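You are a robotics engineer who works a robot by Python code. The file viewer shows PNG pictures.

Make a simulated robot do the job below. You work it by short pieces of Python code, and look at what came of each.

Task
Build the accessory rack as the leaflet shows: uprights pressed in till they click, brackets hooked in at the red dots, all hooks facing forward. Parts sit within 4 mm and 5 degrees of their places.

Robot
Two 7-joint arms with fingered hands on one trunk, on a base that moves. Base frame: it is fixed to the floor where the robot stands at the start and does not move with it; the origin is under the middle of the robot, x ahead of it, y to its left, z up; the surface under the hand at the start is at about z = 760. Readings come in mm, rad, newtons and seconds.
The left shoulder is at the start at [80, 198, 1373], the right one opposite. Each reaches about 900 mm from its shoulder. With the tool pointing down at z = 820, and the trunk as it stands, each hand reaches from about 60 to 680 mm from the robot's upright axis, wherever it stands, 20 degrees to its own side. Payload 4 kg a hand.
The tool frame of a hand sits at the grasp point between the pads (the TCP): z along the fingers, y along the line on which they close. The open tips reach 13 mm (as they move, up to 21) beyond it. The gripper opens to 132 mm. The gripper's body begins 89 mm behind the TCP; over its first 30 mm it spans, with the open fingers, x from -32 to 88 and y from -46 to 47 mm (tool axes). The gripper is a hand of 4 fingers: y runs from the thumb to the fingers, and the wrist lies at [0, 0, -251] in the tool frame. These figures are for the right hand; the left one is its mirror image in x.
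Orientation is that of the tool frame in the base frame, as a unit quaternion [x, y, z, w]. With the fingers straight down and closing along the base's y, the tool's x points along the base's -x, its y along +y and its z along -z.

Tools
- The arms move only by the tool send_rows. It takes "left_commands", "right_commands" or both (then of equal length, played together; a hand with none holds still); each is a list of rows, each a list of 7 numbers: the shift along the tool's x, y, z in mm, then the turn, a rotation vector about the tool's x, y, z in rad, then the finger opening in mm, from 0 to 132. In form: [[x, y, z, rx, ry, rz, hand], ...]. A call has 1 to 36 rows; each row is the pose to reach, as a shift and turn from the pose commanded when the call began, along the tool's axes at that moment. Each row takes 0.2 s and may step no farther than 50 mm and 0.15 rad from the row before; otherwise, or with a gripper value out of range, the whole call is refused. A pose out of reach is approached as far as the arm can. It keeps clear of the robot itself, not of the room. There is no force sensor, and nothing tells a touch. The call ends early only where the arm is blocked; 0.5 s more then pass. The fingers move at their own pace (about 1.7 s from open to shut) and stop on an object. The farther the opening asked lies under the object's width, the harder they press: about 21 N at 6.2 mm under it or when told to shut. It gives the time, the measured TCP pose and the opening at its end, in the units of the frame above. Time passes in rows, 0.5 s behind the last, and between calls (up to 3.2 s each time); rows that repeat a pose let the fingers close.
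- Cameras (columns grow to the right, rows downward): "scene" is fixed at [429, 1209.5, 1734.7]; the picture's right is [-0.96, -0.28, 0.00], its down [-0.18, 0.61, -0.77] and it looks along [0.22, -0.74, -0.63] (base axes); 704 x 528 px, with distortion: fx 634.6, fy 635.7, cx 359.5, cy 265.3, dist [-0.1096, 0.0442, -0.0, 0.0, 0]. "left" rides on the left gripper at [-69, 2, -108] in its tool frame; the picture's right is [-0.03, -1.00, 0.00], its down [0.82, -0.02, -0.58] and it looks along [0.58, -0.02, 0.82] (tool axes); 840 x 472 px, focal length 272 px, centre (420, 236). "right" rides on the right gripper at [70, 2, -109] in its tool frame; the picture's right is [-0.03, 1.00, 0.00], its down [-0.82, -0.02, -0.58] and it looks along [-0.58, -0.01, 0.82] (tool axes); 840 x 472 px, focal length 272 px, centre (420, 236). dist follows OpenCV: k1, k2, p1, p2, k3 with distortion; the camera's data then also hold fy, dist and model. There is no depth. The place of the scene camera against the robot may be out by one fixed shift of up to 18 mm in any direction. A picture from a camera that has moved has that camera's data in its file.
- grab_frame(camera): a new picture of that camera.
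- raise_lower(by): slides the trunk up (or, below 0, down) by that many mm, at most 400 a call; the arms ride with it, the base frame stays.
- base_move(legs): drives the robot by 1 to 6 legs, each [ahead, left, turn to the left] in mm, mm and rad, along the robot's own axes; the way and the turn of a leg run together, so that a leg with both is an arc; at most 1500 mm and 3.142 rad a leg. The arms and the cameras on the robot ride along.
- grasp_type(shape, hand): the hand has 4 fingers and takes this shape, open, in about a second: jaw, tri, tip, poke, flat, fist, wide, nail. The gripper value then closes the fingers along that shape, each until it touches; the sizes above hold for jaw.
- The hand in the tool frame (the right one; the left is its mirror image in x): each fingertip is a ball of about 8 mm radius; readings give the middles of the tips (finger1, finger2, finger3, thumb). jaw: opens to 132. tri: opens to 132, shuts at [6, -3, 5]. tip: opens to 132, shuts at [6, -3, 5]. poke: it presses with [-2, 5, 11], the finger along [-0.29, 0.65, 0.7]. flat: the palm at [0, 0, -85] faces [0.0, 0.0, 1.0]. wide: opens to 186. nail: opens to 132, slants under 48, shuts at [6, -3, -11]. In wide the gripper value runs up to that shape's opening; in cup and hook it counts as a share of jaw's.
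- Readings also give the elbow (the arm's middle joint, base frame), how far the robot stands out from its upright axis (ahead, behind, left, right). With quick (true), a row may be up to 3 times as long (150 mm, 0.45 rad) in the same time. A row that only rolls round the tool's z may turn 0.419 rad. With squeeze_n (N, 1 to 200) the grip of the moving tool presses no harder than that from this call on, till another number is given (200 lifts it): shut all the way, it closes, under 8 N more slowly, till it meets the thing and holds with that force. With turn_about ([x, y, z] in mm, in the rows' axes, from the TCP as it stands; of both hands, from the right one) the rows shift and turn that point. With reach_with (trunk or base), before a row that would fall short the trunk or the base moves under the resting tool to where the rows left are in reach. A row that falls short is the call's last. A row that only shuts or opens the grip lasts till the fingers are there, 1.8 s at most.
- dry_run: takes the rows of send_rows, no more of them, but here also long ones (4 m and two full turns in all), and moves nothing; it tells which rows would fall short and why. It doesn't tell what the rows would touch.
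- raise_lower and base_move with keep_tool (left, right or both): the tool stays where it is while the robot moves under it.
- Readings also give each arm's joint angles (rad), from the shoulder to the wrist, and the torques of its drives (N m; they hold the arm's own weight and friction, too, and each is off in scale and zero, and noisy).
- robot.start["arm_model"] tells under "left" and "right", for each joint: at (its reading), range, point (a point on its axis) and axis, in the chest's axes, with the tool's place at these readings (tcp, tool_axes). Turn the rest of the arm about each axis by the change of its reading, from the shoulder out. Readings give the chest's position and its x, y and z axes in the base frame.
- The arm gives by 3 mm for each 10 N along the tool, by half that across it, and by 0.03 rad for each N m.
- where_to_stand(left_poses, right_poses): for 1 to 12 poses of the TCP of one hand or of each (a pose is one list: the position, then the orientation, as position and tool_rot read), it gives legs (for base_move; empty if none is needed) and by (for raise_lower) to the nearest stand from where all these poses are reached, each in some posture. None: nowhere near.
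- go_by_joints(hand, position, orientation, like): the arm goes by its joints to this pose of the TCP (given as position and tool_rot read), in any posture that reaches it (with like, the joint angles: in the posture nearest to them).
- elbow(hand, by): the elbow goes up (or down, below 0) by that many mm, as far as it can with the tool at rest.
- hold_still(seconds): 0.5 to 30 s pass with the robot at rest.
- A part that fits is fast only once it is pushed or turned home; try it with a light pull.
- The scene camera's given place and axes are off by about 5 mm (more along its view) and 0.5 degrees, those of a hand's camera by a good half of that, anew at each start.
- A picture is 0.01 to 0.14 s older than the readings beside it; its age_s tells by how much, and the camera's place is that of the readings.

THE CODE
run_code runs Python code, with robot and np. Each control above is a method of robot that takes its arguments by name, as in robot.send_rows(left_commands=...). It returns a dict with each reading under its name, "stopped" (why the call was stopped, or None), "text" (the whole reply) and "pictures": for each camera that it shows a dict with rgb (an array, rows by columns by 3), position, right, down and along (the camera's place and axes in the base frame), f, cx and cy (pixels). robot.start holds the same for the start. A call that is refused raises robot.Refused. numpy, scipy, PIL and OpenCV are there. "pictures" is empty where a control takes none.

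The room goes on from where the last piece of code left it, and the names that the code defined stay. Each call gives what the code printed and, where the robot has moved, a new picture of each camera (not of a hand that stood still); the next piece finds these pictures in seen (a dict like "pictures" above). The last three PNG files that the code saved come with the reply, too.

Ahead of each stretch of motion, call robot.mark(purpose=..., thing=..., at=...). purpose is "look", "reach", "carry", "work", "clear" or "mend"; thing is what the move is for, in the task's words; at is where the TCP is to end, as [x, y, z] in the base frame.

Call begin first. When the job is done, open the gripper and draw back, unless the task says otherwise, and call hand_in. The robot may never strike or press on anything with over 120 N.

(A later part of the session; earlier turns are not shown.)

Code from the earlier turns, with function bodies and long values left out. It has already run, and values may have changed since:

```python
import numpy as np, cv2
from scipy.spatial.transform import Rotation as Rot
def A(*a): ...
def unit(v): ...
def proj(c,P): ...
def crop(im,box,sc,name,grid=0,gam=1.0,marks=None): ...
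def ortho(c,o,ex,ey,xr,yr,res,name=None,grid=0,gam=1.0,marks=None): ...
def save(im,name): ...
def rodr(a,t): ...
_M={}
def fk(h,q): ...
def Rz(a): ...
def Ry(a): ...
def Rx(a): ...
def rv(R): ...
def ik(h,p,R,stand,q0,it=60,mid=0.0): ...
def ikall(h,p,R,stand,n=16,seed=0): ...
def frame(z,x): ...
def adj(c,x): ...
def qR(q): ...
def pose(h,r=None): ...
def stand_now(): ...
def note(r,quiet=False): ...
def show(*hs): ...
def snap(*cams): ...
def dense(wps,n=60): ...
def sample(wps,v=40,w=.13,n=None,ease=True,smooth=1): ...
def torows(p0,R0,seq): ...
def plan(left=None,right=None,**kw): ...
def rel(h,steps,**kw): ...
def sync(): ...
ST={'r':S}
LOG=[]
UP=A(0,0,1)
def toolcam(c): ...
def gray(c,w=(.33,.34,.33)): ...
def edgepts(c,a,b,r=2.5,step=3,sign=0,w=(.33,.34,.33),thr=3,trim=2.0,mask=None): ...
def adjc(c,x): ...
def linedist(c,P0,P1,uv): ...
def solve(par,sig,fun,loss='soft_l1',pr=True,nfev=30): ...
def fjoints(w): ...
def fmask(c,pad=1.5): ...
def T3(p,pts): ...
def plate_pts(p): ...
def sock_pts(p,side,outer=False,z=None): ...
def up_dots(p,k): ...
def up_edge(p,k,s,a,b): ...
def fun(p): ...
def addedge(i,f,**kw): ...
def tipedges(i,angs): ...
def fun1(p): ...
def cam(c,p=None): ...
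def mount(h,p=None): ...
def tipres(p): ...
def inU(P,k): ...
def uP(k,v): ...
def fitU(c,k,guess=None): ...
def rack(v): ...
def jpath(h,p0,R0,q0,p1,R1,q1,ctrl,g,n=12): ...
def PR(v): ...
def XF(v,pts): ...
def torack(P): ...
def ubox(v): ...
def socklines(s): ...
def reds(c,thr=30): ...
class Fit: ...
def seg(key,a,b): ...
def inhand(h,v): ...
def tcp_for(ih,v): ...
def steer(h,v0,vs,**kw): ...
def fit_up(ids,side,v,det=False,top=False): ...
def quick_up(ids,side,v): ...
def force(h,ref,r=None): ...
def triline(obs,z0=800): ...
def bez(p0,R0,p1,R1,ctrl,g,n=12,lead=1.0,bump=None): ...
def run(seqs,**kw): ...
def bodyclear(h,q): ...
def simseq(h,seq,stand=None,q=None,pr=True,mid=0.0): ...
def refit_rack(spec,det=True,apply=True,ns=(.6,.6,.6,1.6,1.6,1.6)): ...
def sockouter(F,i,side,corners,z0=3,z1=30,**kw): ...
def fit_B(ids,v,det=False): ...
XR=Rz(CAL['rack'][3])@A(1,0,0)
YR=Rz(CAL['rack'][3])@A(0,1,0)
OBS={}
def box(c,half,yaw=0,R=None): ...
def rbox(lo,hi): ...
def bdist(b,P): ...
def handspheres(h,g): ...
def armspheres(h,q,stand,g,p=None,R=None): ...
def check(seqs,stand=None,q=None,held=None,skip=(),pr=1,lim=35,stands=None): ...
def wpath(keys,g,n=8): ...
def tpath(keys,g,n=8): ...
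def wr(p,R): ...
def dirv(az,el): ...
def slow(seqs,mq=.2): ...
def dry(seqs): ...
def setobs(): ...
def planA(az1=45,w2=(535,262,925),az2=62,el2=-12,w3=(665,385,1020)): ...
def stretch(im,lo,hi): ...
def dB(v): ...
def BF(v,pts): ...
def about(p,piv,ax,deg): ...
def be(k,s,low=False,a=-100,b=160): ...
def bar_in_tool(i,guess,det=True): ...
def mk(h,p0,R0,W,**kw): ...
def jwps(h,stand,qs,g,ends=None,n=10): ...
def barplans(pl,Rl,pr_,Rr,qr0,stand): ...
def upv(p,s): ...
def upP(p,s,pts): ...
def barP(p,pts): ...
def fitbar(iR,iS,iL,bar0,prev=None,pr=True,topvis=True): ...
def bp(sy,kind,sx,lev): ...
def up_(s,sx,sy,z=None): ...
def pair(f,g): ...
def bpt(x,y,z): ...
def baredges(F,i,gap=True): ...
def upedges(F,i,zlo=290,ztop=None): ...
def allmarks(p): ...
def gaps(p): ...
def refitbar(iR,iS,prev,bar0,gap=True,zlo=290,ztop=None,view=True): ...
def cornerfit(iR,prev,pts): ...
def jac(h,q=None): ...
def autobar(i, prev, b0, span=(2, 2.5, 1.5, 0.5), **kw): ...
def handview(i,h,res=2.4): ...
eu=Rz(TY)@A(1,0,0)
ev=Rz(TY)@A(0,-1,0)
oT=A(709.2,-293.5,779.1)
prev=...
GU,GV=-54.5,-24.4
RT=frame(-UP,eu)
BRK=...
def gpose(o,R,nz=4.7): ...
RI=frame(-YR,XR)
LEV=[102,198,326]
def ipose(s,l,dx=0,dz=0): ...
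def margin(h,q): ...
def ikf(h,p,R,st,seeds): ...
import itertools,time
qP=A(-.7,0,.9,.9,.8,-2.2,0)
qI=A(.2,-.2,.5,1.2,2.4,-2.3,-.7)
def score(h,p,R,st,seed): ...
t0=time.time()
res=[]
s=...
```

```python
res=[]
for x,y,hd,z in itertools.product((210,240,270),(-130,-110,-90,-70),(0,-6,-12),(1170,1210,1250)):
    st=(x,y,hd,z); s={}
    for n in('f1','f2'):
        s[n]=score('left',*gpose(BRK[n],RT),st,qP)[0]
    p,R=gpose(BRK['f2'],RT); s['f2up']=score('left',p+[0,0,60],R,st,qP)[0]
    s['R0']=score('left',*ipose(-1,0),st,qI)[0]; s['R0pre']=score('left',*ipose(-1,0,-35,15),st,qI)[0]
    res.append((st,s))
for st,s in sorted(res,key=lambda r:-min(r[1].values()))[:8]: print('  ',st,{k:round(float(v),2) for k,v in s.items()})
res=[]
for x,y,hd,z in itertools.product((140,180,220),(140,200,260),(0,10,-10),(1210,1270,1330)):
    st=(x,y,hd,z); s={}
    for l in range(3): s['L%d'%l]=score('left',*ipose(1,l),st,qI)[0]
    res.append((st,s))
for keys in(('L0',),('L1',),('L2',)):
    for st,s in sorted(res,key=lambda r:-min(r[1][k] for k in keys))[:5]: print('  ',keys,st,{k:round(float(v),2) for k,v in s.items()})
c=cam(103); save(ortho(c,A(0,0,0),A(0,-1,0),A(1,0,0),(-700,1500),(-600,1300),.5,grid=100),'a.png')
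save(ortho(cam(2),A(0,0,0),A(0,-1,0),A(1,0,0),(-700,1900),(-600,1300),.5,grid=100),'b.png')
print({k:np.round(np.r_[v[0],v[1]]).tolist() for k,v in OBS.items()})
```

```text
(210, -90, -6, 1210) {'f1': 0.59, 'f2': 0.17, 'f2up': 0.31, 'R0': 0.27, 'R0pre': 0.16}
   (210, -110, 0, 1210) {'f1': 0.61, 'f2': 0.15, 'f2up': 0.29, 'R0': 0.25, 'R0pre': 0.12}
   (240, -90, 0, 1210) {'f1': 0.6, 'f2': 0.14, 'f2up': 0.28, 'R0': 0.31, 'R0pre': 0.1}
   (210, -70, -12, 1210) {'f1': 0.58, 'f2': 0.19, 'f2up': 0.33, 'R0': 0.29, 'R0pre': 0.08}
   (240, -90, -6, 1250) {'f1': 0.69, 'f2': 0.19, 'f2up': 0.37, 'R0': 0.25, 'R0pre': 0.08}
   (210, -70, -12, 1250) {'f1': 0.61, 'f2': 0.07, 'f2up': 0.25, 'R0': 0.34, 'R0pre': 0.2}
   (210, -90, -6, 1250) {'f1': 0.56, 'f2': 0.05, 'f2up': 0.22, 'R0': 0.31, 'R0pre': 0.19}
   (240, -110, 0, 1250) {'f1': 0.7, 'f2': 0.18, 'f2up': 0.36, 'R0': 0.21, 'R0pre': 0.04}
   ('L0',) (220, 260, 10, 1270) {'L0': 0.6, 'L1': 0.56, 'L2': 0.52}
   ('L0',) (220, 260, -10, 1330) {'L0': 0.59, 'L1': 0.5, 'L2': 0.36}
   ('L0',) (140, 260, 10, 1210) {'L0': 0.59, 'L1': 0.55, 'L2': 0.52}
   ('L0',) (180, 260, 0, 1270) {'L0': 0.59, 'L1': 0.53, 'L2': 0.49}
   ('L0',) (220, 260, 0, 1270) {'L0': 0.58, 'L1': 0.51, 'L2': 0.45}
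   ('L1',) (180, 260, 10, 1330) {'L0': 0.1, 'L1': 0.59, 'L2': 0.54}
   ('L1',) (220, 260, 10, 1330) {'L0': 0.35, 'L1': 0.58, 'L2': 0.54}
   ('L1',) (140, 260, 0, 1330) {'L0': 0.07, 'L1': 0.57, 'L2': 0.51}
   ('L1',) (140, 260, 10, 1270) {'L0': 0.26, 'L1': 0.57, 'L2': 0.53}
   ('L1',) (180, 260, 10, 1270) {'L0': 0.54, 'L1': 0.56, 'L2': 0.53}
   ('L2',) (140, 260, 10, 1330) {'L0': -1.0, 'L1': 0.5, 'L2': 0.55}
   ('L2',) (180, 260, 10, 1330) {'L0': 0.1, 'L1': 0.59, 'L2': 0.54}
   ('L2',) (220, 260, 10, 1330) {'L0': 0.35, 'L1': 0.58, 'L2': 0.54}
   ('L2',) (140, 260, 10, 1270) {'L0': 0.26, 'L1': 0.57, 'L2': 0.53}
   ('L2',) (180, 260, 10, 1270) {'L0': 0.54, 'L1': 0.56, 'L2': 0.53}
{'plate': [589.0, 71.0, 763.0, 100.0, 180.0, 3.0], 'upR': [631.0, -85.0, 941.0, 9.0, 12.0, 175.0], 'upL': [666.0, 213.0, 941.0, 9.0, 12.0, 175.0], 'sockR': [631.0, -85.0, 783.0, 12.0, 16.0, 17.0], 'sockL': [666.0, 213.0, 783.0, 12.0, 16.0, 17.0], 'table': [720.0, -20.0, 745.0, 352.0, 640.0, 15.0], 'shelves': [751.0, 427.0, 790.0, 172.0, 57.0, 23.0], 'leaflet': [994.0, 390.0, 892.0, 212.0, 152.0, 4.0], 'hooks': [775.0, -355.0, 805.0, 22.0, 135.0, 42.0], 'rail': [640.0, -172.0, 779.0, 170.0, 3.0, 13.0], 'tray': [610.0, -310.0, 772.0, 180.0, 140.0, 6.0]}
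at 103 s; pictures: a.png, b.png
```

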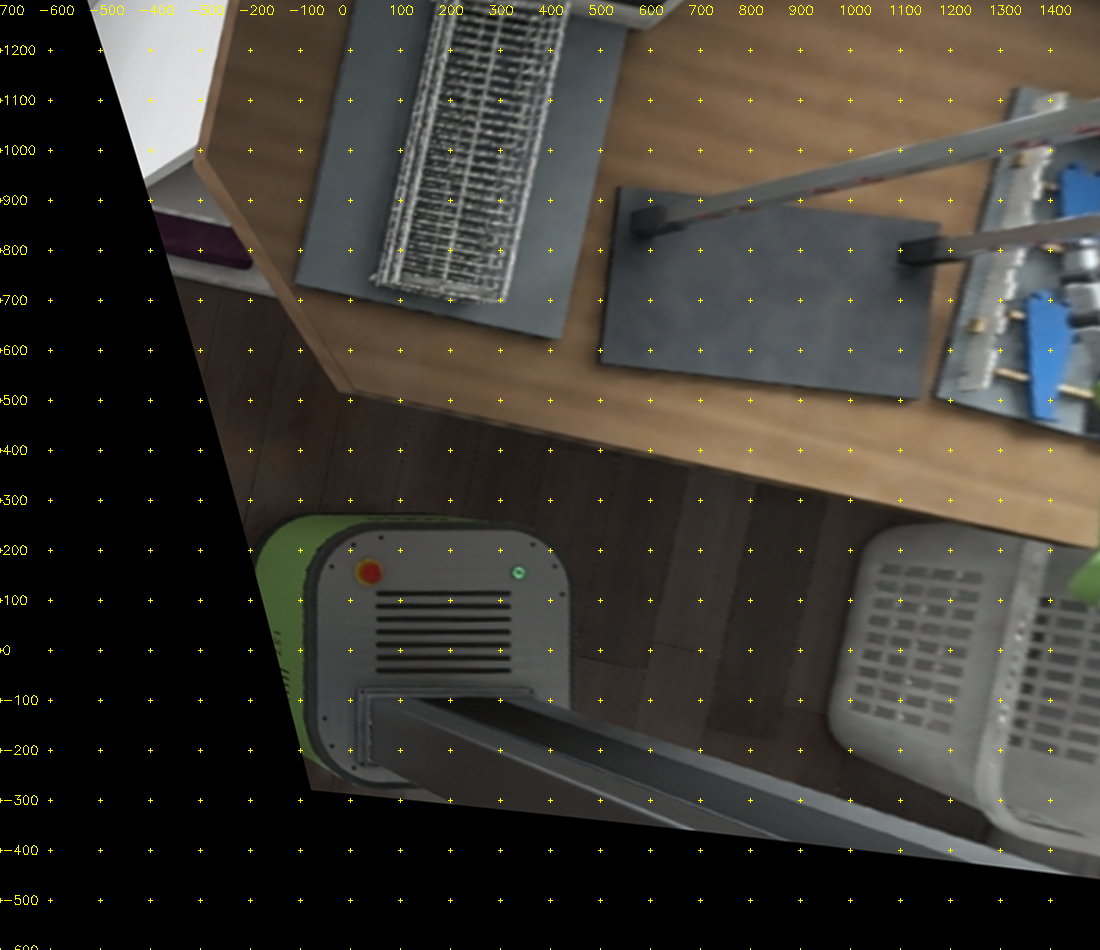

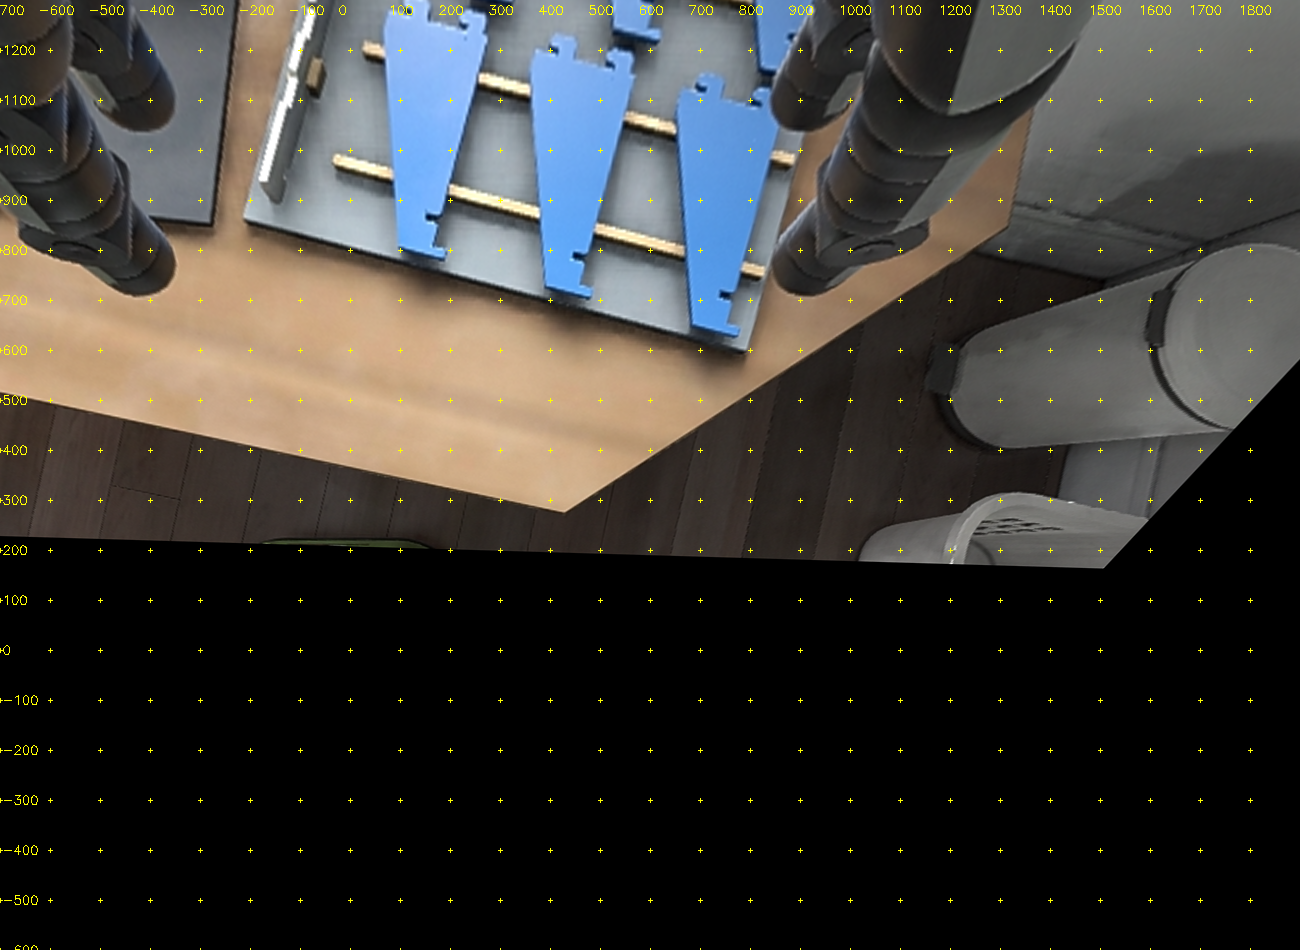

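```python
OBS['bar']=rbox((-12.6,-165.5,338),(12.6,165.5,354.5))
def handspheres(h,g):
    sx=-1 if h=='left' else 1; S=[];N=[]; J=fjoints(max(g,3)); rad=[11,11,9.5,8]
    for x in(-18,18):
        for sy in(-1,1):
            for k in range(3):
                for s in(0,.33,.66)+((1,) if k==2 else ()):
                    S.append([x,sy*(J[k][0]*(1-s)+J[k+1][0]*s),J[k][1]*(1-s)+J[k+1][1]*s,rad[k]*(1-s)+rad[k+1]*s]);N.append('finger')
    for x in(-16,16):
        for y in(-28,0,28): S.append([x,y,-103,20]);N.append('palm')
    S+=[[0,-12,-128,32],[0,12,-128,32],[0,0,-165,30],[0,0,-195,36],[0,0,-222,38],[sx*74,0,-114,21],[sx*48,0,-115,14]];N+=['palm','palm','neck','neck','wrist','camera','camera']
    return np.array(S,float),N
def armspheres(h,q,stand,g,p=None,R=None):
    t,T,pts,ax=fk(h,q); C=Rz(stand[2]); o=A(stand[0],stand[1],stand[3]); pts=pts@C.T+o
    if p is None: p=C@t+o; R=C@T
    S,N=handspheres(h,g); S=np.c_[S[:,:3]@R.T+p,S[:,3]]
    E=[[*pts[5],48]]+[[*(pts[4]+(pts[5]-pts[4])*s),42] for s in np.linspace(0,.85,6)]+[[*pts[3],68],[*(pts[3]+pts[4])/2,50],[*(pts[2]+pts[3])/2,58],[*pts[2],75]]
    return np.r_[S,np.array(E)],N+['wrist']+['forearm']*6+['elbow','elbow','upper','upper']
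HK=np.array([[u-GU,v-GV,6.2,3] for u,v in[(-123,6),(-123,-16),(-60,-2),(-60,-38),(-2,-2),(-2,-55),(8,-6),(8,-47),(8,-15),(8,-38)]])
def Rroll(f): # tray pose -> rack pose
    return Rot.from_rotvec(rv(RI@RT.T)*f).as_matrix()@RT
def carry_keys(n,l,s=-1,xin=-105):
    p,R=gpose(BRK[n],RT); pe,Re=ipose(s,l,-32,9.5); zz=LEV[l]+766.2-15
    k=[(p,R),(p+[0,0,45],R)]
    a=rack((xin-10,-265,0)); a[2]=max(850,(850+zz)/2); k.append((a,Rroll(.25)))
    a=rack((xin,-175,0)); a[2]=max(865,zz); k.append((a,Rroll(.7)))
    k.append((pe,Re)); return k
qRpark=A(-.75,-.15,.75,1.0,2.4,1.9,0)
def simcarry(n,l,st,q0=None,pr=1):
    k=carry_keys(n,l); q=ik('left',*k[0],st,qP if q0 is None else q0,mid=.15 if q0 is None else 0)[0]
    W=tpath(k[1:],44)+[(*ipose(-1,l,0,7.5),44),(*ipose(-1,l),44)]
    s=sample([(k[0][0],k[0][1],44),(k[1][0],k[1][1],44)]+W,v=35,w=.11)
    print(n,l,st,'q0',q)
    return check({'left':s},stand=st,q={'left':q,'right':qRpark},held={'left':HK},skip=('tray',),pr=pr,lim=25)
for st in[(215,-90,-6,1215),(190,-55,-6,1250)]:
    for n,l in(('f1',0),('f0',1),('n1',2)): simcarry(n,l,st)
simcarry('f1',0,(215,-90,-6,1215),pr=2);
```

```text
f1 0 (215, -90, -6, 1215) q0 [-0.82  0.51  0.45  0.84  0.81 -2.26 -0.09]
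left rows 21 {'err': 0.08, 'dq': 0.19, 'q6': 2.34, 'lim': 0.23} q [ 0.38 -0.48  0.71  1.24  2.56 -2.56 -0.65]
  clear: arms -48@(11, 'finger', 'forearm'); left/column -16@14; left/held/upR -11@20; left/held/sockR 10@20; left/wrist/upL 14@20; left/finger/plate 20@20; left/wrist/sockL 24@20
f0 1 (215, -90, -6, 1215) q0 [-0.69  0.27  0.6   1.02  0.93 -2.43 -0.1 ]
left rows 20 {'err': 0.06, 'dq': 0.18, 'q6': 2.51, 'lim': 0.13} q [ 0.38 -0.71  1.09  1.29  2.65 -2.56 -0.43]
  clear: arms -49@(19, 'finger', 'wrist'); left/column -27@14; left/held/upR -11@19; left/wrist/upL 14@19
n1 2 (215, -90, -6, 1215) q0 [-1.03 -0.    0.78  1.18  1.03 -2.56  0.34]
left rows 20 {'err': 23.94, 'dq': 0.17, 'q6': 2.49, 'lim': 0.03} q [ 0.38 -0.8   1.38  1.41  2.71 -2.49 -0.14]
  clear: left/column -31@14; left/held/upR -11@19; arms -9@(4, 'held', 'elbow'); left/held/bar 3@18; left/wrist/upL 14@19; left/wrist/bar 14@18; left/palm/bar 15@19; left/finger/bar 21@19
f1 0 (190, -55, -6, 1250) q0 [-0.82  0.83  0.15  0.59  0.61 -1.9  -0.29]
left rows 21 {'err': 0.07, 'dq': 0.21, 'q6': 1.99, 'lim': 0.44} q [ 0.25 -0.3   0.49  1.21  2.37 -2.31 -0.9 ]
  clear: arms -57@(13, 'palm', 'forearm'); left/held/upR -11@20; left/column 2@15; left/held/sockR 10@20; left/wrist/upL 14@20; left/finger/plate 20@20; left/wrist/sockL 24@20
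f0 1 (190, -55, -6, 1250) q0 [-0.7   0.5   0.39  0.84  0.74 -2.14 -0.28]
left rows 20 {'err': 0.04, 'dq': 0.17, 'q6': 2.22, 'lim': 0.31} q [ 0.25 -0.48  0.78  1.36  2.44 -2.31 -0.64]
  clear: arms -47@(12, 'finger', 'forearm'); left/held/upR -11@19; left/column -8@15; left/wrist/upL 14@19
n1 2 (190, -55, -6, 1250) q0 [-1.01  0.2   0.59  1.04  0.85 -2.31  0.14]
left rows 20 {'err': 0.03, 'dq': 0.14, 'q6': 2.28, 'lim': 0.11} q [ 0.25 -0.66  1.2   1.4   2.49 -2.28 -0.36]
  clear: left/column -21@16; arms -20@(0, 'forearm', 'forearm'); left/held/upR -11@19; left/held/bar 3@18; left/wrist/upL 14@19; left/wrist/bar 14@18; left/palm/bar 15@19; left/finger/bar 21@19
f1 0 (215, -90, -6, 1215) q0 [-0.82  0.51  0.45  0.84  0.81 -2.26 -0.09]
0 left [ 641.56 -336.95  804.25] q [-0.82  0.5   0.5   0.84  0.87 -2.34 -0.03] 0.0 106
1 left [ 629.76 -326.73  823.99] q [-0.82  0.4   0.63  0.89  0.97 -2.46  0.06] 0.0 99
2 left [ 608.83 -308.36  832.54] q [-0.82  0.23  0.77  0.99  1.07 -2.54  0.14] 0.0 91
3 left [ 583.66 -285.59  835.6 ] q [-0.81  0.03  0.9   1.11  1.15 -2.59  0.19] 0.0 90
4 left [ 559.31 -261.99  838.92] q [-0.8  -0.15  1.01  1.23  1.21 -2.62  0.23] 0.0 90
5 left [ 536.62 -236.95  842.72] q [-0.78 -0.32  1.07  1.38  1.26 -2.61  0.23] 0.0 89
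6 left [ 517.71 -210.61  847.14] q [-0.72 -0.48  1.08  1.56  1.3  -2.57  0.19] 0.0 86
7 left [ 505.79 -185.64  851.82] q [-0.63 -0.6   1.04  1.74  1.34 -2.5   0.09] 0.1 81
8 left [ 501.7  -164.94  856.09] q [-0.5  -0.68  0.98  1.86  1.42 -2.43 -0.04] 0.0 72
9 left [ 502.81 -148.33  859.59] q [-0.35 -0.72  0.93  1.92  1.52 -2.38 -0.16] 0.1 59
10 left [ 506.47 -134.39  862.28] q [-0.2  -0.75  0.9   1.94  1.64 -2.37 -0.27] 0.1 43
11 left [ 511.32 -122.39  864.11] q [-0.06 -0.76  0.88  1.91  1.78 -2.38 -0.36] 0.1 26
12 left [ 516.5  -111.85  865.05] q [ 0.06 -0.76  0.87  1.86  1.91 -2.41 -0.43] 0.0 7
13 left [ 521.42 -102.52  865.05] q [ 0.16 -0.76  0.86  1.79  2.05 -2.44 -0.47] 0.0 -9
14 left [525.73 -94.24 864.06] q [ 0.25 -0.74  0.85  1.7   2.18 -2.49 -0.5 ] 0.0 -16
15 left [529.31 -86.82 862.17] q [ 0.31 -0.71  0.83  1.61  2.3  -2.53 -0.53] 0.0 -11
16 left [532.28 -80.03 859.56] q [ 0.36 -0.68  0.81  1.52  2.42 -2.58 -0.54] 0.0 -7
17 left [535.33 -73.79 856.49] q [ 0.4  -0.65  0.79  1.42  2.54 -2.62 -0.55] 0.0 0
18 left [544.42 -70.17 853.64] q [ 0.41 -0.58  0.75  1.32  2.62 -2.63 -0.57] 0.0 7
19 left [564.49 -70.99 851.62] q [ 0.38 -0.51  0.73  1.27  2.58 -2.58 -0.61] 0.0 17
20 left [568.88 -71.5  843.84] q [ 0.38 -0.48  0.71  1.24  2.56 -2.56 -0.65] 0.0 20
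left rows 21 {'err': 0.08, 'dq': 0.19, 'q6': 2.34, 'lim': 0.23} q [ 0.38 -0.48  0.71  1.24  2.56 -2.56 -0.65]
  clear: arms -48@(11, 'finger', 'forearm'); left/column -16@14; left/held/upR -11@20; left/held/sockR 10@20; left/wrist/upL 14@20; left/finger/plate 20@20; left/wrist/sockL 24@20
at 103 s; pictures: none, as the robot has not moved
```

```python
def carry_keys(n,l,s=-1,xin=-92):
    p,R=gpose(BRK[n],RT); pe,Re=ipose(s,l,-24,9.5); zz=LEV[l]+766.2-15
    k=[(p,R),(p+[0,0,45],R)]
    a=rack((xin-12,-265,0)); a[2]=max(850,(850+zz)/2); k.append((a,Rroll(.25)))
    a=rack((xin,-175,0)); a[2]=max(865,zz); k.append((a,Rroll(.7)))
    k.append((pe,Re)); return k
def qscore(h,q,pts,st):
    m=margin(h,q); sh=A(st[0],st[1],st[3])+Rz(st[2])@A(79,198 if h=='left' else -198,0); d=np.linalg.norm(pts[5]-sh)
    return A(min(m[4],m[5],m[6]),(bodyclear(h,q)-5)/80,(648-d)/80,(abs(q[5])-.3),(pts[3][2]-850)/100,m[0]-.2)
def pathscore(keys,st,seed,h='left',mid=.15):
    q,e,pts=ik(h,*keys[0],st,seed,it=30,mid=mid)
    if e>1: return A([-1]*6)
    s=qscore(h,q,pts,st)
    for p,R in keys[1:]:
        q,e,pts=ik(h,p,R,st,q,it=20)
        if e>1: return A([-1]*6)
        s=np.minimum(s,qscore(h,q,pts,st))
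    return s
def dkeys(n,l):
    k=carry_keys(n,l); return k[:2]+[w[:2] for w in tpath(k[1:],0,n=2)]+[ipose(-1,l)]
t0=time.time(); RES=[]
for x,y,hd,z in itertools.product((110,160,210,260),(-190,-140,-90,-40),(-10,0,10,20),(1220,1290,1360)):
    st=(x,y,hd,z); s={}
    for n in BRK: s[n]=pathscore([gpose(BRK[n],RT)],st,qP).min()
    for l in range(3):
        n=['f0','n1','n0'][l]; s['R%d'%l]=pathscore(dkeys(n,l),st,qP).min() if s[n]>0.1 and max(s['f1'] if l==0 else -1,s['n2'],s['n1'])>.15 else -1
    RES.append((st,s))
    if time.time()-t0>50: print('cut',st); break
for keys in(('f1','f2','R0'),('f0','f1','R0'),('f0','n2','R1'),('n1','n2','R1'),('n0','n1','R2')):
    print(keys)
    for st,s in sorted(RES,key=lambda r:-min(r[1][k] for k in keys))[:4]: print('  ',st,{k:round(float(v),2) for k,v in s.items()})
```

```text
cut (260, -40, -10, 1360)
('f1', 'f2', 'R0')
   (260, -140, 20, 1220) {'f0': 0.51, 'f1': 0.49, 'f2': 0.19, 'n0': 0.23, 'n1': 0.31, 'n2': 0.18, 'R0': 0.14, 'R1': 0.08, 'R2': -1.0}
   (160, -140, 0, 1220) {'f0': 0.55, 'f1': 0.68, 'f2': 0.13, 'n0': 0.23, 'n1': 0.32, 'n2': 0.47, 'R0': 0.1, 'R1': -0.09, 'R2': -1.0}
   (210, -140, 10, 1220) {'f0': 0.54, 'f1': 0.69, 'f2': 0.14, 'n0': 0.23, 'n1': 0.33, 'n2': 0.39, 'R0': 0.08, 'R1': -0.1, 'R2': -1.0}
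   (260, -140, 0, 1360) {'f0': 0.9, 'f1': 0.67, 'f2': 0.08, 'n0': 0.68, 'n1': 0.52, 'n2': 0.4, 'R0': 0.07, 'R1': -0.22, 'R2': -1.0}
('f0', 'f1', 'R0')
   (260, -90, 20, 1220) {'f0': 0.56, 'f1': 0.33, 'f2': -1.0, 'n0': 0.29, 'n1': 0.25, 'n2': 0.15, 'R0': 0.31, 'R1': 0.18, 'R2': -1.0}
   (210, -90, 10, 1220) {'f0': 0.66, 'f1': 0.27, 'f2': -1.0, 'n0': 0.3, 'n1': 0.43, 'n2': 0.35, 'R0': 0.26, 'R1': 0.13, 'R2': -1.0}
   (210, -140, 20, 1220) {'f0': 0.65, 'f1': 0.36, 'f2': -1.0, 'n0': 0.27, 'n1': 0.39, 'n2': 0.27, 'R0': 0.26, 'R1': 0.11, 'R2': -1.0}
   (160, -140, 10, 1220) {'f0': 0.69, 'f1': 0.29, 'f2': -1.0, 'n0': 0.28, 'n1': 0.39, 'n2': 0.47, 'R0': 0.26, 'R1': 0.1, 'R2': -1.0}
('f0', 'n2', 'R1')
   (210, -40, 10, 1220) {'f0': 0.37, 'f1': -1.0, 'f2': -1.0, 'n0': 0.39, 'n1': 0.41, 'n2': 0.31, 'R0': 0.37, 'R1': 0.26, 'R2': 0.07}
   (160, -140, 10, 1290) {'f0': 0.38, 'f1': -1.0, 'f2': -1.0, 'n0': 0.61, 'n1': 0.6, 'n2': 0.47, 'R0': 0.31, 'R1': 0.25, 'R2': 0.09}
   (210, -140, 20, 1290) {'f0': 0.47, 'f1': 0.06, 'f2': -1.0, 'n0': 0.55, 'n1': 0.4, 'n2': 0.27, 'R0': 0.3, 'R1': 0.24, 'R2': 0.1}
   (110, -40, -10, 1220) {'f0': 0.33, 'f1': -1.0, 'f2': -1.0, 'n0': 0.38, 'n1': 0.54, 'n2': 0.47, 'R0': 0.28, 'R1': 0.22, 'R2': 0.05}
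('n1', 'n2', 'R1')
   (110, -140, 10, 1290) {'f0': -1.0, 'f1': -1.0, 'f2': -1.0, 'n0': 0.68, 'n1': 0.68, 'n2': 0.47, 'R0': -1.0, 'R1': 0.32, 'R2': 0.11}
   (110, -90, 0, 1290) {'f0': -1.0, 'f1': -1.0, 'f2': -1.0, 'n0': 0.68, 'n1': 0.75, 'n2': 0.32, 'R0': -1.0, 'R1': 0.4, 'R2': 0.17}
   (160, -140, 20, 1290) {'f0': -1.0, 'f1': -1.0, 'f2': -1.0, 'n0': 0.63, 'n1': 0.48, 'n2': 0.35, 'R0': -1.0, 'R1': 0.32, 'R2': 0.11}
   (160, -90, 10, 1290) {'f0': 0.03, 'f1': -1.0, 'f2': -1.0, 'n0': 0.67, 'n1': 0.54, 'n2': 0.29, 'R0': -1.0, 'R1': 0.4, 'R2': 0.19}
('n0', 'n1', 'R2')
   (160, -90, 10, 1360) {'f0': -1.0, 'f1': -1.0, 'f2': -1.0, 'n0': 0.68, 'n1': 0.51, 'n2': -1.0, 'R0': -1.0, 'R1': 0.49, 'R2': 0.35}
   (110, -90, 0, 1360) {'f0': -1.0, 'f1': -1.0, 'f2': -1.0, 'n0': 0.89, 'n1': 0.51, 'n2': -1.0, 'R0': -1.0, 'R1': 0.46, 'R2': 0.35}
   (210, -90, 20, 1360) {'f0': -1.0, 'f1': -1.0, 'f2': -1.0, 'n0': 0.47, 'n1': 0.34, 'n2': -1.0, 'R0': -1.0, 'R1': 0.34, 'R2': 0.39}
   (210, -40, 10, 1360) {'f0': -1.0, 'f1': -1.0, 'f2': -1.0, 'n0': 0.53, 'n1': 0.34, 'n2': -1.0, 'R0': -1.0, 'R1': 0.34, 'R2': 0.38}
at 103 s; pictures: none, as the robot has not moved
```

```python
PR1=(190,-115,10,1230); PF=(200,-170,0,1260); PR2=(110,-100,5,1290); PR3=(130,-85,5,1360); SL=(190,250,0,1260)
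def relpose(st,p,R): C=Rz(st[2]); return C@A(p)+A(st[0],st[1],st[3]),C@R
def torel(st,p,R): C=Rz(st[2]); return C.T@(A(p)-A(st[0],st[1],st[3])),C.T@R
def vcam(h,p,R):
    M=mount(h); d=dict(M); d['position']=p+R@A(M['position'])
    for k in('right','down','along'): d[k]=R@A(M[k])
    return d
for wrist,az,el,xdir in(((110,-590,-250),15,0,UP),((130,-590,-230),18,-5,UP),((110,-590,-250),15,-10,A(0,-1,0))):
    z=dirv(az,el); R=frame(z,xdir); p=A(wrist)+251*z
    st=(0,0,0,0); q,e,pts=ik('right',p,R,st,[1.4,-.1,.7,1.1,1.,2.,0],mid=.1); print(wrist,az,el,'q',q,round(e,1),round(bodyclear('right',q)),'tcp',p)
    for st in(PR1,PR2,PR3,SL):
        c=vcam('right',*relpose(st,p,R)); print('   ',st,np.round(c['position']),[np.round(proj(c,rack(v))).tolist() for v in((-9,-150,80),(-9,-150,310),(-134,-150,100),(-9,150,80),(-9,150,310))])
```

```text
(110, -590, -250) 15 0 q [ 1.53  1.43 -0.42  0.06  2.83  2.83  1.19] 293.2 206 tcp [ 352.45 -525.04 -250.  ]
    (190, -115, 10, 1230) [ 528. -618. 1049.] [[104.0, 235.0], [-72.0, 26.0], [-70.0, 279.0], [50.0, 190.0], [-84.0, 39.0]]
    (110, -100, 5, 1290) [ 403. -631. 1109.] [[175.0, 236.0], [77.0, 89.0], [68.0, 272.0], [99.0, 204.0], [4.0, 83.0]]
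    (130, -85, 5, 1360) [ 423. -616. 1179.] [[190.0, 275.0], [103.0, 149.0], [92.0, 318.0], [114.0, 236.0], [26.0, 130.0]]
    (190, 250, 0, 1260) [ 435. -304. 1079.] [[290.0, 284.0], [195.0, 58.0], [172.0, 369.0], [140.0, 237.0], [9.0, 63.0]]
(130, -590, -230) 18 -5 q [1.45 0.09 1.63 0.06 2.83 2.83 1.67] 271.3 80 tcp [ 367.81 -512.73 -251.88]
    (190, -115, 10, 1230) [ 549. -605. 1057.] [[117.0, 216.0], [-84.0, -4.0], [-46.0, 260.0], [65.0, 166.0], [-83.0, 7.0]]
    (110, -100, 5, 1290) [ 425. -620. 1117.] [[187.0, 217.0], [78.0, 63.0], [86.0, 251.0], [114.0, 180.0], [9.0, 55.0]]
    (130, -85, 5, 1360) [ 445. -605. 1187.] [[204.0, 255.0], [109.0, 129.0], [112.0, 296.0], [130.0, 212.0], [37.0, 104.0]]
    (190, 250, 0, 1260) [ 459. -295. 1087.] [[299.0, 274.0], [189.0, 37.0], [184.0, 361.0], [153.0, 218.0], [5.0, 36.0]]
(110, -590, -250) 15 -10 q [ 1.46  0.43  0.12  1.6  -1.3   2.83 -1.49] 824.2 123 tcp [ 348.76 -526.02 -293.59]
    (190, -115, 10, 1230) [ 554. -681.  952.] [[462.0, 347.0], [350.0, 370.0], [469.0, 420.0], [446.0, 350.0], [371.0, 366.0]]
    (110, -100, 5, 1290) [ 424. -696. 1012.] [[477.0, 309.0], [378.0, 328.0], [485.0, 370.0], [459.0, 331.0], [389.0, 346.0]]
    (130, -85, 5, 1360) [ 444. -681. 1082.] [[510.0, 309.0], [410.0, 329.0], [522.0, 372.0], [482.0, 332.0], [412.0, 346.0]]
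    (190, 250, 0, 1260) [ 451. -371.  982.] [[506.0, 264.0], [320.0, 298.0], [533.0, 377.0], [471.0, 329.0], [365.0, 350.0]]
at 103 s; pictures: none, as the robot has not moved
```

```python
def fkw(h,q,st=None):
    st=st or stand_now(); t,T,pts,ax=fk(h,q); C=Rz(st[2]); o=A(st[0],st[1],st[3]); return C@t+o,C@T,pts@C.T+o
for q in([1.0,-.15,.9,1.0,1.9,.8,-.3],[1.15,-.25,.9,1.1,2.2,1.0,-.3],[1.2,-.3,.8,1.3,2.5,1.3,-.3],[1.3,-.3,1.0,1.3,2.6,1.6,-.3]):
    for st in(PR1,SL):
        p,R,pts=fkw('right',A(q),st); print(q,st,'tcp',p.round(),'z',R[:,2],'x',R[:,0],'wrist',pts[5].round(),'elb',pts[3].round(),round(bodyclear('right',A(q))))
st0=stand_now(); pg,Rg=gpose(BRK['f0'],RT)
ppre=pg+[0,0,70]; qpre=ik('left',ppre,Rg,PR1,qP,mid=.15)[0]; print('qpre',qpre, 'grasp',ik('left',pg,Rg,PR1,qpre)[0])
pT,RTg=relpose(st0,*torel(PR1,ppre,Rg)); print(pT)
q0=A(ST['r']['left_joint angles']); p0,R0=pose('left')
for s in np.linspace(0,1,11):
    p,R,pts=fkw('left',q0*(1-s)+qpre*s); u=unit(pT-p0); d=p-p0; print(round(s,1),p.round(),R[:,2],'wrist',pts[5].round(),'dev',round(np.linalg.norm(d-u*np.clip(d@u,0,np.linalg.norm(pT-p0)))))
```

```text
[1.0, -0.15, 0.9, 1.0, 1.9, 0.8, -0.3] (190, -115, 10, 1230) tcp [ 627. -850.  939.] z [ 0.15 -0.97 -0.18] x [-0.4  -0.23  0.89] wrist [ 588. -606.  985.] elb [ 380. -381.  966.] 57
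[1.0, -0.15, 0.9, 1.0, 1.9, 0.8, -0.3] (190, 250, 0, 1260) tcp [ 493. -550.  969.] z [-0.02 -0.98 -0.18] x [-0.43 -0.16  0.89] wrist [ 497. -303. 1015.] elb [331. -45. 996.] 57
[1.15, -0.25, 0.9, 1.1, 2.2, 1.0, -0.3] (190, -115, 10, 1230) tcp [ 531. -846.  858.] z [ 0.03 -0.89 -0.46] x [-0.69 -0.36  0.63] wrist [ 524. -623.  975.] elb [ 352. -369.  956.] 40
[1.15, -0.25, 0.9, 1.1, 2.2, 1.0, -0.3] (190, 250, 0, 1260) tcp [ 399. -529.  888.] z [-0.12 -0.88 -0.46] x [-0.74 -0.23  0.63] wrist [ 430. -308. 1005.] elb [305. -28. 986.] 40
[1.2, -0.3, 0.8, 1.3, 2.5, 1.3, -0.3] (190, -115, 10, 1230) tcp [ 523. -778.  790.] z [ 0.12 -0.67 -0.73] x [-0.88 -0.41  0.23] wrist [ 493. -610.  974.] elb [ 334. -349.  940.] 37
[1.2, -0.3, 0.8, 1.3, 2.5, 1.3, -0.3] (190, 250, 0, 1260) tcp [ 403. -461.  820.] z [ 0.   -0.68 -0.73] x [-0.94 -0.25  0.23] wrist [ 402. -290. 1004.] elb [292.  -6. 970.] 37
[1.3, -0.3, 1.0, 1.3, 2.6, 1.6, -0.3] (190, -115, 10, 1230) tcp [ 517. -783.  861.] z [ 0.21 -0.58 -0.79] x [-0.96 -0.28 -0.05] wrist [ 465. -637. 1059.] elb [ 339. -373.  965.] 45
[1.3, -0.3, 1.0, 1.3, 2.6, 1.6, -0.3] (190, 250, 0, 1260) tcp [ 396. -465.  891.] z [ 0.1  -0.61 -0.79] x [-0.99 -0.1  -0.05] wrist [ 370. -312. 1089.] elb [292. -30. 995.] 45
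qpre [-0.86  0.56  0.5   0.84  0.95 -2.45 -0.19] grasp [-0.86  0.6   0.29  0.88  0.77 -2.2  -0.37]
[ 496.03 -203.36 1052.3 ]
0.0 [ 648.   59. 1127.] [ 0.01  0.01 -1.  ] wrist [ 646.   56. 1378.] dev 3
0.1 [ 732.  115. 1154.] [ 0.37  0.35 -0.86] wrist [ 639.   27. 1370.] dev 105
0.2 [ 809.  117. 1233.] [ 0.71  0.48 -0.52] wrist [ 630.   -2. 1363.] dev 204
0.3 [ 855.   55. 1331.] [ 0.94  0.34 -0.1 ] wrist [ 620.  -30. 1355.] dev 293
0.4 [ 851.  -61. 1408.] [ 0.97 -0.01  0.24] wrist [ 607.  -58. 1348.] dev 369
0.5 [ 797. -198. 1432.] [ 0.81 -0.45  0.37] wrist [ 593.  -85. 1340.] dev 422
0.6 [ 709. -316. 1393.] [ 0.53 -0.82  0.24] wrist [ 576. -111. 1333.] dev 408
0.7 [ 611. -380. 1300.] [ 0.21 -0.97 -0.1 ] wrist [ 559. -136. 1325.] dev 326
0.8 [ 533. -374. 1187.] [-0.02 -0.85 -0.52] wrist [ 539. -160. 1318.] dev 221
0.9 [ 493. -305. 1093.] [-0.1  -0.49 -0.87] wrist [ 518. -182. 1311.] dev 110
1.0 [ 496. -203. 1052.] [ 0. -0. -1.] wrist [ 496. -203. 1304.] dev 0
at 103 s; pictures: none, as the robot has not moved
```

```python
st0=stand_now(); p0,R0=pose('left'); q0=A(ST['r']['left_joint angles'])
p1=p0+[0,0,32]; q1=ik('left',p1,R0,st0,q0)[0]; print(q1)
qs=[q1,A(-.42,.2,1.15,.55,2.15,1.75,-.95),A(-.62,.05,.95,.6,1.6,0,-.65),A(-.8,.3,.6,.75,.85,-1.5,-.15),qpre]
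Wl=jwps('left',st0,qs,58,((p1,R0),(pT,RTg)),n=6)
for w in Wl[::2]: print(w[0].round(),w[1][:,2],w[1][:,0])
qRp=A(1.0,-.15,.9,1.0,2.2,.9,-.6); pRp,RRp,_=fkw('right',qRp); pr0,Rr0=pose('right'); qr0=A(ST['r']['right_joint angles']); print(pRp,RRp[:,2])
pr1=pr0+[-70,-50,-5]; Rr1=Rz(-12)@Rr0; qr1=ik('right',pr1,Rr1,st0,qr0)[0]; print(qr1)
Wr=jwps('right',st0,[qr0,qr1,A(.1,-.42,.85,1.25,1.75,1.25,-.45),qRp],132,((pr0,Rr0),(pRp,RRp)),n=6)
sl=sample([(p1,R0,58)]+Wl,v=42,w=.135,smooth=0); sr=sample([(pr0,Rr0,132)]+Wr,v=45,w=.135,n=len(sl)+3)
print(len(sl),len(sr))
sl=[[p0+[0,0,-2],R0,58],[p0+[0,0,10],R0,58],[p0+[0,0,24],R0,58]]+sample([(p1,R0,58)]+Wl,v=42,w=.135,smooth=0,n=len(sr)-3,ease=True)
sq={'left':sl,'right':sr}
Q,_,_=check(sq,pr=2)
```

```text
.0 132
1 right [ 530.52   60.73 1060.73] q [-1.09 -0.43  0.81  1.06  1.08  1.52 -0.31] 0.0 96
2 left [ 647.4   58.9 1148.1] q [-0.3   0.47  1.05  0.48  2.01  2.67 -0.95] 0.0 134
2 right [ 512.36   48.67 1059.21] q [-1.13 -0.45  0.82  1.07  1.04  1.64 -0.36] 0.0 98
3 left [ 652.94   62.87 1149.93] q [-0.31  0.46  1.05  0.5   2.    2.62 -0.98] 0.0 132
3 right [ 499.65   32.42 1056.58] q [-1.16 -0.48  0.83  1.08  1.01  1.75 -0.4 ] 0.0 100
4 left [ 662.36   69.28 1139.85] q [-0.33  0.42  1.03  0.56  2.    2.52 -1.01] 0.0 125
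4 right [ 494.97   13.14 1053.16] q [-1.15 -0.5   0.84  1.09  1.01  1.82 -0.43] 0.0 100
5 left [ 674.32   72.55 1132.85] q [-0.35  0.38  1.01  0.63  2.02  2.4  -1.03] 0.0 120
5 right [ 497.11   -7.38 1049.52] q [-1.12 -0.51  0.85  1.11  1.03  1.85 -0.45] 0.0 100
6 left [ 687.23   74.19 1127.65] q [-0.37  0.35  0.98  0.69  2.04  2.28 -1.04] 0.0 114
6 right [ 503.38  -28.07 1046.09] q [-1.07 -0.52  0.86  1.12  1.05  1.86 -0.46] 0.0 99
7 left [ 700.97   74.37 1124.05] q [-0.38  0.32  0.95  0.75  2.06  2.15 -1.05] 0.0 109
7 right [ 511.81  -48.42 1043.04] q [-1.01 -0.53  0.86  1.13  1.09  1.84 -0.46] 0.0 96
8 left [ 715.42   71.98 1123.78] q [-0.4   0.3   0.92  0.79  2.08  2.02 -1.05] 0.0 105
8 right [ 520.92  -68.55 1040.34] q [-0.95 -0.54  0.87  1.14  1.12  1.82 -0.46] 0.0 94
9 left [ 729.69   68.54 1125.03] q [-0.42  0.27  0.89  0.84  2.09  1.89 -1.05] 0.0 102
9 right [ 530.14  -88.68 1037.95] q [-0.88 -0.54  0.87  1.15  1.16  1.79 -0.46] 0.0 92
10 left [ 743.75   63.96 1127.92] q [-0.44  0.25  0.86  0.88  2.1   1.75 -1.05] 0.0 99
10 right [ 539.16 -108.93 1035.85] q [-0.81 -0.54  0.88  1.16  1.2   1.76 -0.46] 0.0 90
11 left [ 756.38   56.95 1133.36] q [-0.45  0.23  0.84  0.91  2.1   1.62 -1.05] 0.0 96
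11 right [ 547.68 -129.42 1034.1 ] q [-0.75 -0.54  0.88  1.17  1.24  1.73 -0.45] 0.0 87
12 left [ 768.04   48.59 1139.68] q [-0.47  0.22  0.81  0.93  2.1   1.49 -1.05] 0.0 94
12 right [ 555.72 -150.12 1032.63] q [-0.68 -0.54  0.89  1.18  1.29  1.69 -0.45] 0.0 84
13 left [ 777.94   37.86 1147.37] q [-0.48  0.21  0.78  0.95  2.1   1.35 -1.05] 0.0 92
13 right [ 563.09 -171.08 1031.46] q [-0.61 -0.53  0.89  1.18  1.33  1.65 -0.45] 0.0 80
14 left [ 785.41   24.2  1155.71] q [-0.5   0.2   0.75  0.97  2.09  1.22 -1.04] 0.0 91
14 right [ 569.74 -192.3  1030.61] q [-0.54 -0.53  0.89  1.19  1.37  1.61 -0.44] 0.0 75
15 left [ 791.72    9.16 1164.35] q [-0.51  0.19  0.73  0.98  2.09  1.09 -1.04] 0.0 90
15 right [ 575.72 -213.72 1030.03] q [-0.47 -0.53  0.89  1.2   1.41  1.57 -0.44] 0.0 70
16 left [ 793.74  -10.37 1172.52] q [-0.52  0.18  0.7   0.99  2.08  0.96 -1.04] 0.0 89
16 right [ 580.69 -235.39 1029.85] q [-0.41 -0.52  0.9   1.2   1.45  1.53 -0.44] 0.0 64
17 left [ 794.63  -30.87 1180.26] q [-0.54  0.17  0.68  1.    2.07  0.84 -1.05] 0.0 88
17 right [ 584.83 -257.26 1029.98] q [-0.34 -0.51  0.9   1.21  1.49  1.49 -0.43] 0.0 58
18 left [ 791.34  -54.87 1186.29] q [-0.55  0.17  0.66  1.    2.07  0.71 -1.06] 0.0 88
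18 right [ 588.27 -279.22 1030.35] q [-0.28 -0.51  0.9   1.21  1.53  1.46 -0.43] 0.0 51
19 left [ 786.07  -79.98 1190.99] q [-0.56  0.17  0.64  1.    2.08  0.59 -1.08] 0.0 87
19 right [ 590.5  -301.32 1031.11] q [-0.21 -0.5   0.9   1.21  1.56  1.42 -0.43] 0.0 44
20 left [ 777.21 -107.14 1193.28] q [-0.57  0.16  0.63  0.99  2.1   0.46 -1.11] 0.0 87
20 right [ 591.78 -323.51 1032.18] q [-0.15 -0.49  0.9   1.21  1.6   1.38 -0.43] 0.0 36
21 left [ 765.77 -134.86 1193.22] q [-0.59  0.15  0.65  0.97  2.15  0.34 -1.17] 0.0 86
21 right [ 592.39 -345.71 1033.43] q [-0.09 -0.48  0.9   1.21  1.64  1.34 -0.43] 0.0 29
22 left [ 751.37 -163.25 1190.47] q [-0.6   0.12  0.7   0.9   2.23  0.22 -1.27] 0.1 84
22 right [ 591.78 -367.86 1034.95] q [-0.03 -0.47  0.9   1.21  1.67  1.31 -0.43] 0.0 21
23 left [ 734.4  -190.96 1184.67] q [-0.61  0.07  0.84  0.74  2.36  0.08 -1.41] 0.0 82
23 right [ 590.07 -389.97 1036.72] q [ 0.03 -0.46  0.9   1.21  1.7   1.28 -0.43] 0.0 14
24 left [ 715.13 -218.08 1176.13] q [-0.63  0.03  1.06  0.46  2.43 -0.08 -1.48] 0.0 82
24 right [ 587.71 -412.02 1038.6 ] q [ 0.09 -0.45  0.9   1.21  1.74  1.24 -0.43] 0.0 11
25 left [ 694.   -242.95 1164.39] q [-0.64  0.04  1.2   0.2   2.38 -0.22 -1.45] 0.0 82
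25 right [ 584.26 -433.87 1040.6 ] q [ 0.15 -0.44  0.91  1.2   1.77  1.21 -0.43] 0.0 16
26 left [ 671.36 -266.   1150.06] q [-0.65  0.06  1.25  0.06  2.23 -0.31 -1.34] 0.0 83
26 right [ 579.62 -455.52 1042.73] q [ 0.2  -0.43  0.91  1.2   1.8   1.19 -0.43] 0.0 21
27 left [ 648.07 -285.42 1133.09] q [-0.67  0.07  1.22  0.09  1.95 -0.37 -1.12] 0.0 84
27 right [ 574.32 -477.02 1044.92] q [ 0.26 -0.41  0.91  1.19  1.83  1.16 -0.44] 0.0 25
28 left [ 624.29 -301.94 1114.04] q [-0.68  0.09  1.21  0.06  1.77 -0.44 -0.99] 0.0 85
28 right [ 568.08 -498.23 1047.15] q [ 0.31 -0.4   0.91  1.19  1.86  1.13 -0.45] 0.0 29
29 left [ 601.24 -313.92 1093.56] q [-0.69  0.1   1.19  0.08  1.59 -0.52 -0.86] 0.0 86
29 right [ 560.66 -519.08 1049.43] q [ 0.36 -0.39  0.91  1.18  1.89  1.11 -0.45] 0.0 33
30 left [ 578.74 -322.48 1072.01] q [-0.71  0.11  1.18  0.07  1.45 -0.6  -0.77] 0.0 86
30 right [ 552.6  -539.7  1051.73] q [ 0.41 -0.37  0.91  1.17  1.91  1.09 -0.46] 0.0 36
31 left [ 558.31 -326.08 1050.69] q [-0.72  0.13  1.16  0.07  1.32 -0.68 -0.68] 0.0 87
31 right [ 543.73 -559.94 1054.04] q [ 0.46 -0.36  0.91  1.16  1.94  1.07 -0.47] 0.0 40
32 left [ 539.19 -326.58 1029.54] q [-0.74  0.15  1.14  0.06  1.2  -0.76 -0.6 ] 0.0 88
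32 right [ 533.74 -579.68 1056.38] q [ 0.51 -0.34  0.91  1.15  1.96  1.05 -0.48] 0.0 42
33 left [ 523.39 -322.11 1010.9 ] q [-0.75  0.17  1.13  0.06  1.09 -0.86 -0.53] 0.0 89
33 right [ 523.15 -599.12 1058.72] q [ 0.56 -0.33  0.91  1.14  1.99  1.03 -0.48] 0.0 45
34 left [ 508.88 -315.72  993.23] q [-0.77  0.19  1.11  0.07  0.99 -0.95 -0.47] 0.0 90
34 right [ 511.85 -618.12 1061.08] q [ 0.61 -0.31  0.91  1.12  2.01  1.02 -0.49] 0.0 47
35 left [ 498.82 -304.89  981.32] q [-0.78  0.21  1.11  0.06  0.91 -1.05 -0.42] 0.0 91
35 right [ 499.51 -636.47 1063.46] q [ 0.65 -0.29  0.91  1.11  2.04  1.   -0.51] 0.0 49
36 left [ 490.11 -293.14  971.9 ] q [-0.79  0.24  1.09  0.07  0.84 -1.16 -0.38] 0.0 92
36 right [ 486.63 -654.47 1065.85] q [ 0.7  -0.28  0.9   1.1   2.06  0.98 -0.52] 0.0 51
37 left [ 484.56 -279.64  968.95] q [-0.8   0.27  1.09  0.06  0.78 -1.28 -0.35] 0.0 93
37 right [ 473.13 -671.97 1068.28] q [ 0.74 -0.26  0.9   1.09  2.08  0.97 -0.53] 0.0 52
38 left [ 481.24 -266.05  972.06] q [-0.81  0.3   1.08  0.07  0.74 -1.4  -0.34] 0.0 94
38 right [ 458.66 -688.68 1070.76] q [ 0.79 -0.24  0.9   1.07  2.1   0.96 -0.54] 0.0 54
39 left [ 479.63 -252.58  979.59] q [-0.82  0.34  1.08  0.06  0.71 -1.53 -0.34] 0.0 96
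39 right [ 443.72 -705.   1073.28] q [ 0.83 -0.22  0.9   1.06  2.12  0.95 -0.55] 0.0 55
40 left [ 480.35 -239.72  992.76] q [-0.83  0.38  1.08  0.07  0.7  -1.65 -0.35] 0.0 97
40 right [ 428.28 -720.78 1075.85] q [ 0.87 -0.21  0.9   1.05  2.14  0.93 -0.56] 0.0 56
41 left [ 483.46 -227.57 1009.8 ] q [-0.84  0.41  1.08  0.06  0.69 -1.78 -0.38] 0.0 99
41 right [ 411.93 -735.62 1078.54] q [ 0.91 -0.19  0.9   1.03  2.16  0.92 -0.58] 0.0 56
42 left [ 488.35 -215.83 1028.99] q [-0.85  0.45  1.08  0.06  0.68 -1.89 -0.42] 0.0 101
42 right [ 396.2  -749.1  1081.12] q [ 0.95 -0.17  0.9   1.02  2.18  0.91 -0.59] 0.0 56
43 left [ 493.58 -207.33 1044.88] q [-0.86  0.48  1.08  0.06  0.67 -1.98 -0.46] 0.0 103
43 right [ 382.56 -760.78 1083.35] q [ 0.99 -0.16  0.9   1.01  2.19  0.9  -0.6 ] 0.0 57
44 left [ 496.03 -203.36 1052.3 ] q [-0.86  0.49  1.09  0.07  0.67 -2.01 -0.47] 0.0 104
44 right [ 376.68 -765.81 1084.31] q [ 1.   -0.15  0.9   1.    2.2   0.9  -0.6 ] 0.1 58
left rows 45 {'err': 0.07, 'dq': 0.28, 'q6': 0.08, 'lim': 0.2} q [-0.86  0.49  1.09  0.07  0.67 -2.01 -0.47]
right rows 45 {'err': 0.07, 'dq': 0.12, 'q6': 0.9, 'lim': 0.66} q [ 1.   -0.15  0.9   1.    2.2   0.9  -0.6 ]
  clear: left/finger/bar -15@6; arms 0@(29, 'camera', 'wrist'); right/finger/upR 2@12; right/column 11@24; left/palm/bar 30@23; left/neck/bar 32@24; left/column 81@24
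at 103 s; pictures: none, as the robot has not moved
```

```python
def jdev(h,qa,qb,st=None):
    P=np.array([fkw(h,qa*(1-s)+qb*s,st)[0] for s in np.linspace(0,1,15)]); u=unit(P[-1]-P[0]); d=P-P[0]
    return round(np.linalg.norm(d-np.outer(np.clip(d@u,0,np.linalg.norm(P[-1]-P[0])),u),axis=1).max()),round(P[:,2].min()-min(P[0,2],P[-1,2]))
qpre=ik('left',ppre,Rg,PR1,A(-.86,.6,.4,.9,.95,-2.45,-.19))[0]
qs=[q1,A(-.33,.42,1.12,.45,2.0,2.25,-.95),A(-.45,.2,1.12,.55,1.9,1.3,-.85),A(-.58,.05,1.02,.62,1.62,.3,-.65),A(-.68,.1,.9,.65,1.3,-.55,-.45)]
pe,Re,_=fkw('left',qs[-1])
Wl=jwps('left',st0,qs,58,((p1,R0),(pe,Re)),n=6)
pr1=pr0+[-75,-50,-25]; Rr1=Rz(-16)@Rr0; qr1=ik('right',pr1,Rr1,st0,qr0)[0]
qRp=A(1.0,-.15,.85,1.05,2.2,.9,-.6); pRp,RRp,_=fkw('right',qRp)
Wr=jwps('right',st0,[qr0,qr1,A(-.45,-.4,.62,1.3,1.5,1.6,-.45),A(.2,-.3,.62,1.25,1.85,1.2,-.5),qRp],132,((pr0,Rr0),(pRp,RRp)),n=6)
sr=sample([(pr0,Rr0,132)]+Wr,v=48,w=.14); n=max(len(sr),36)
sr=sample([(pr0,Rr0,132)]+Wr,v=48,w=.14,n=n)
pre=[[p0+[0,0,-2],R0,52],[p0+[0,0,-2],R0,58],[p0+[0,0,10],R0,58],[p0+[0,0,26],R0,58]]
sl=pre+sample([(p1,R0,58)]+Wl,v=48,w=.14,smooth=0,n=n-4,ease=True); print(len(sl),len(sr))
sq={'left':sl,'right':sr}
Q,_,_=check(sq); print(qpre,jdev('left',Q['left'],qpre),sl[-1][0])
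dry(sq)
# does the dry run end on the other branch?  add a pose that only that branch reaches
qx=A(-.2,0,.7,1.1,2.3,-2.2,-.5); ex_=jwps('left',st0,[Q['left'],qx],58,n=8)
r=robot.dry_run(left_commands=torows(p0,R0,sl[4:][::-1][::1][::-1][-28:]+[list(w) for w in ex_])); print(r['text'][:600])
```

```text
36 36
left rows 36 {'err': 0.04, 'dq': 0.17, 'q6': 0.05, 'lim': 0.19} q [-0.68  0.09  1.29  0.06  1.71 -0.5  -0.93]
right rows 36 {'err': 0.0, 'dq': 0.18, 'q6': 0.9, 'lim': 0.66} q [ 1.   -0.16  0.87  1.04  2.2   0.9  -0.59]
  clear: left/finger/bar 12@0; right/finger/upR 13@10; right/column 16@18; arms 77@(0, 'finger', 'finger'); left/column 81@29
[-0.86  0.59  0.43  0.9   0.98 -2.49 -0.17] (143, -7) [ 620.82 -313.22 1162.01]
DRY ['every row is in reach']
every row is in reach
left fingertips at the last pose, as now bent (base frame): [[456.0, -106.0, 1182.0], [490.0, -119.0, 1179.0], [488.0, -115.0, 1143.0], [455.0, -102.0, 1146.0]]
at 103 s; pictures: scene
```

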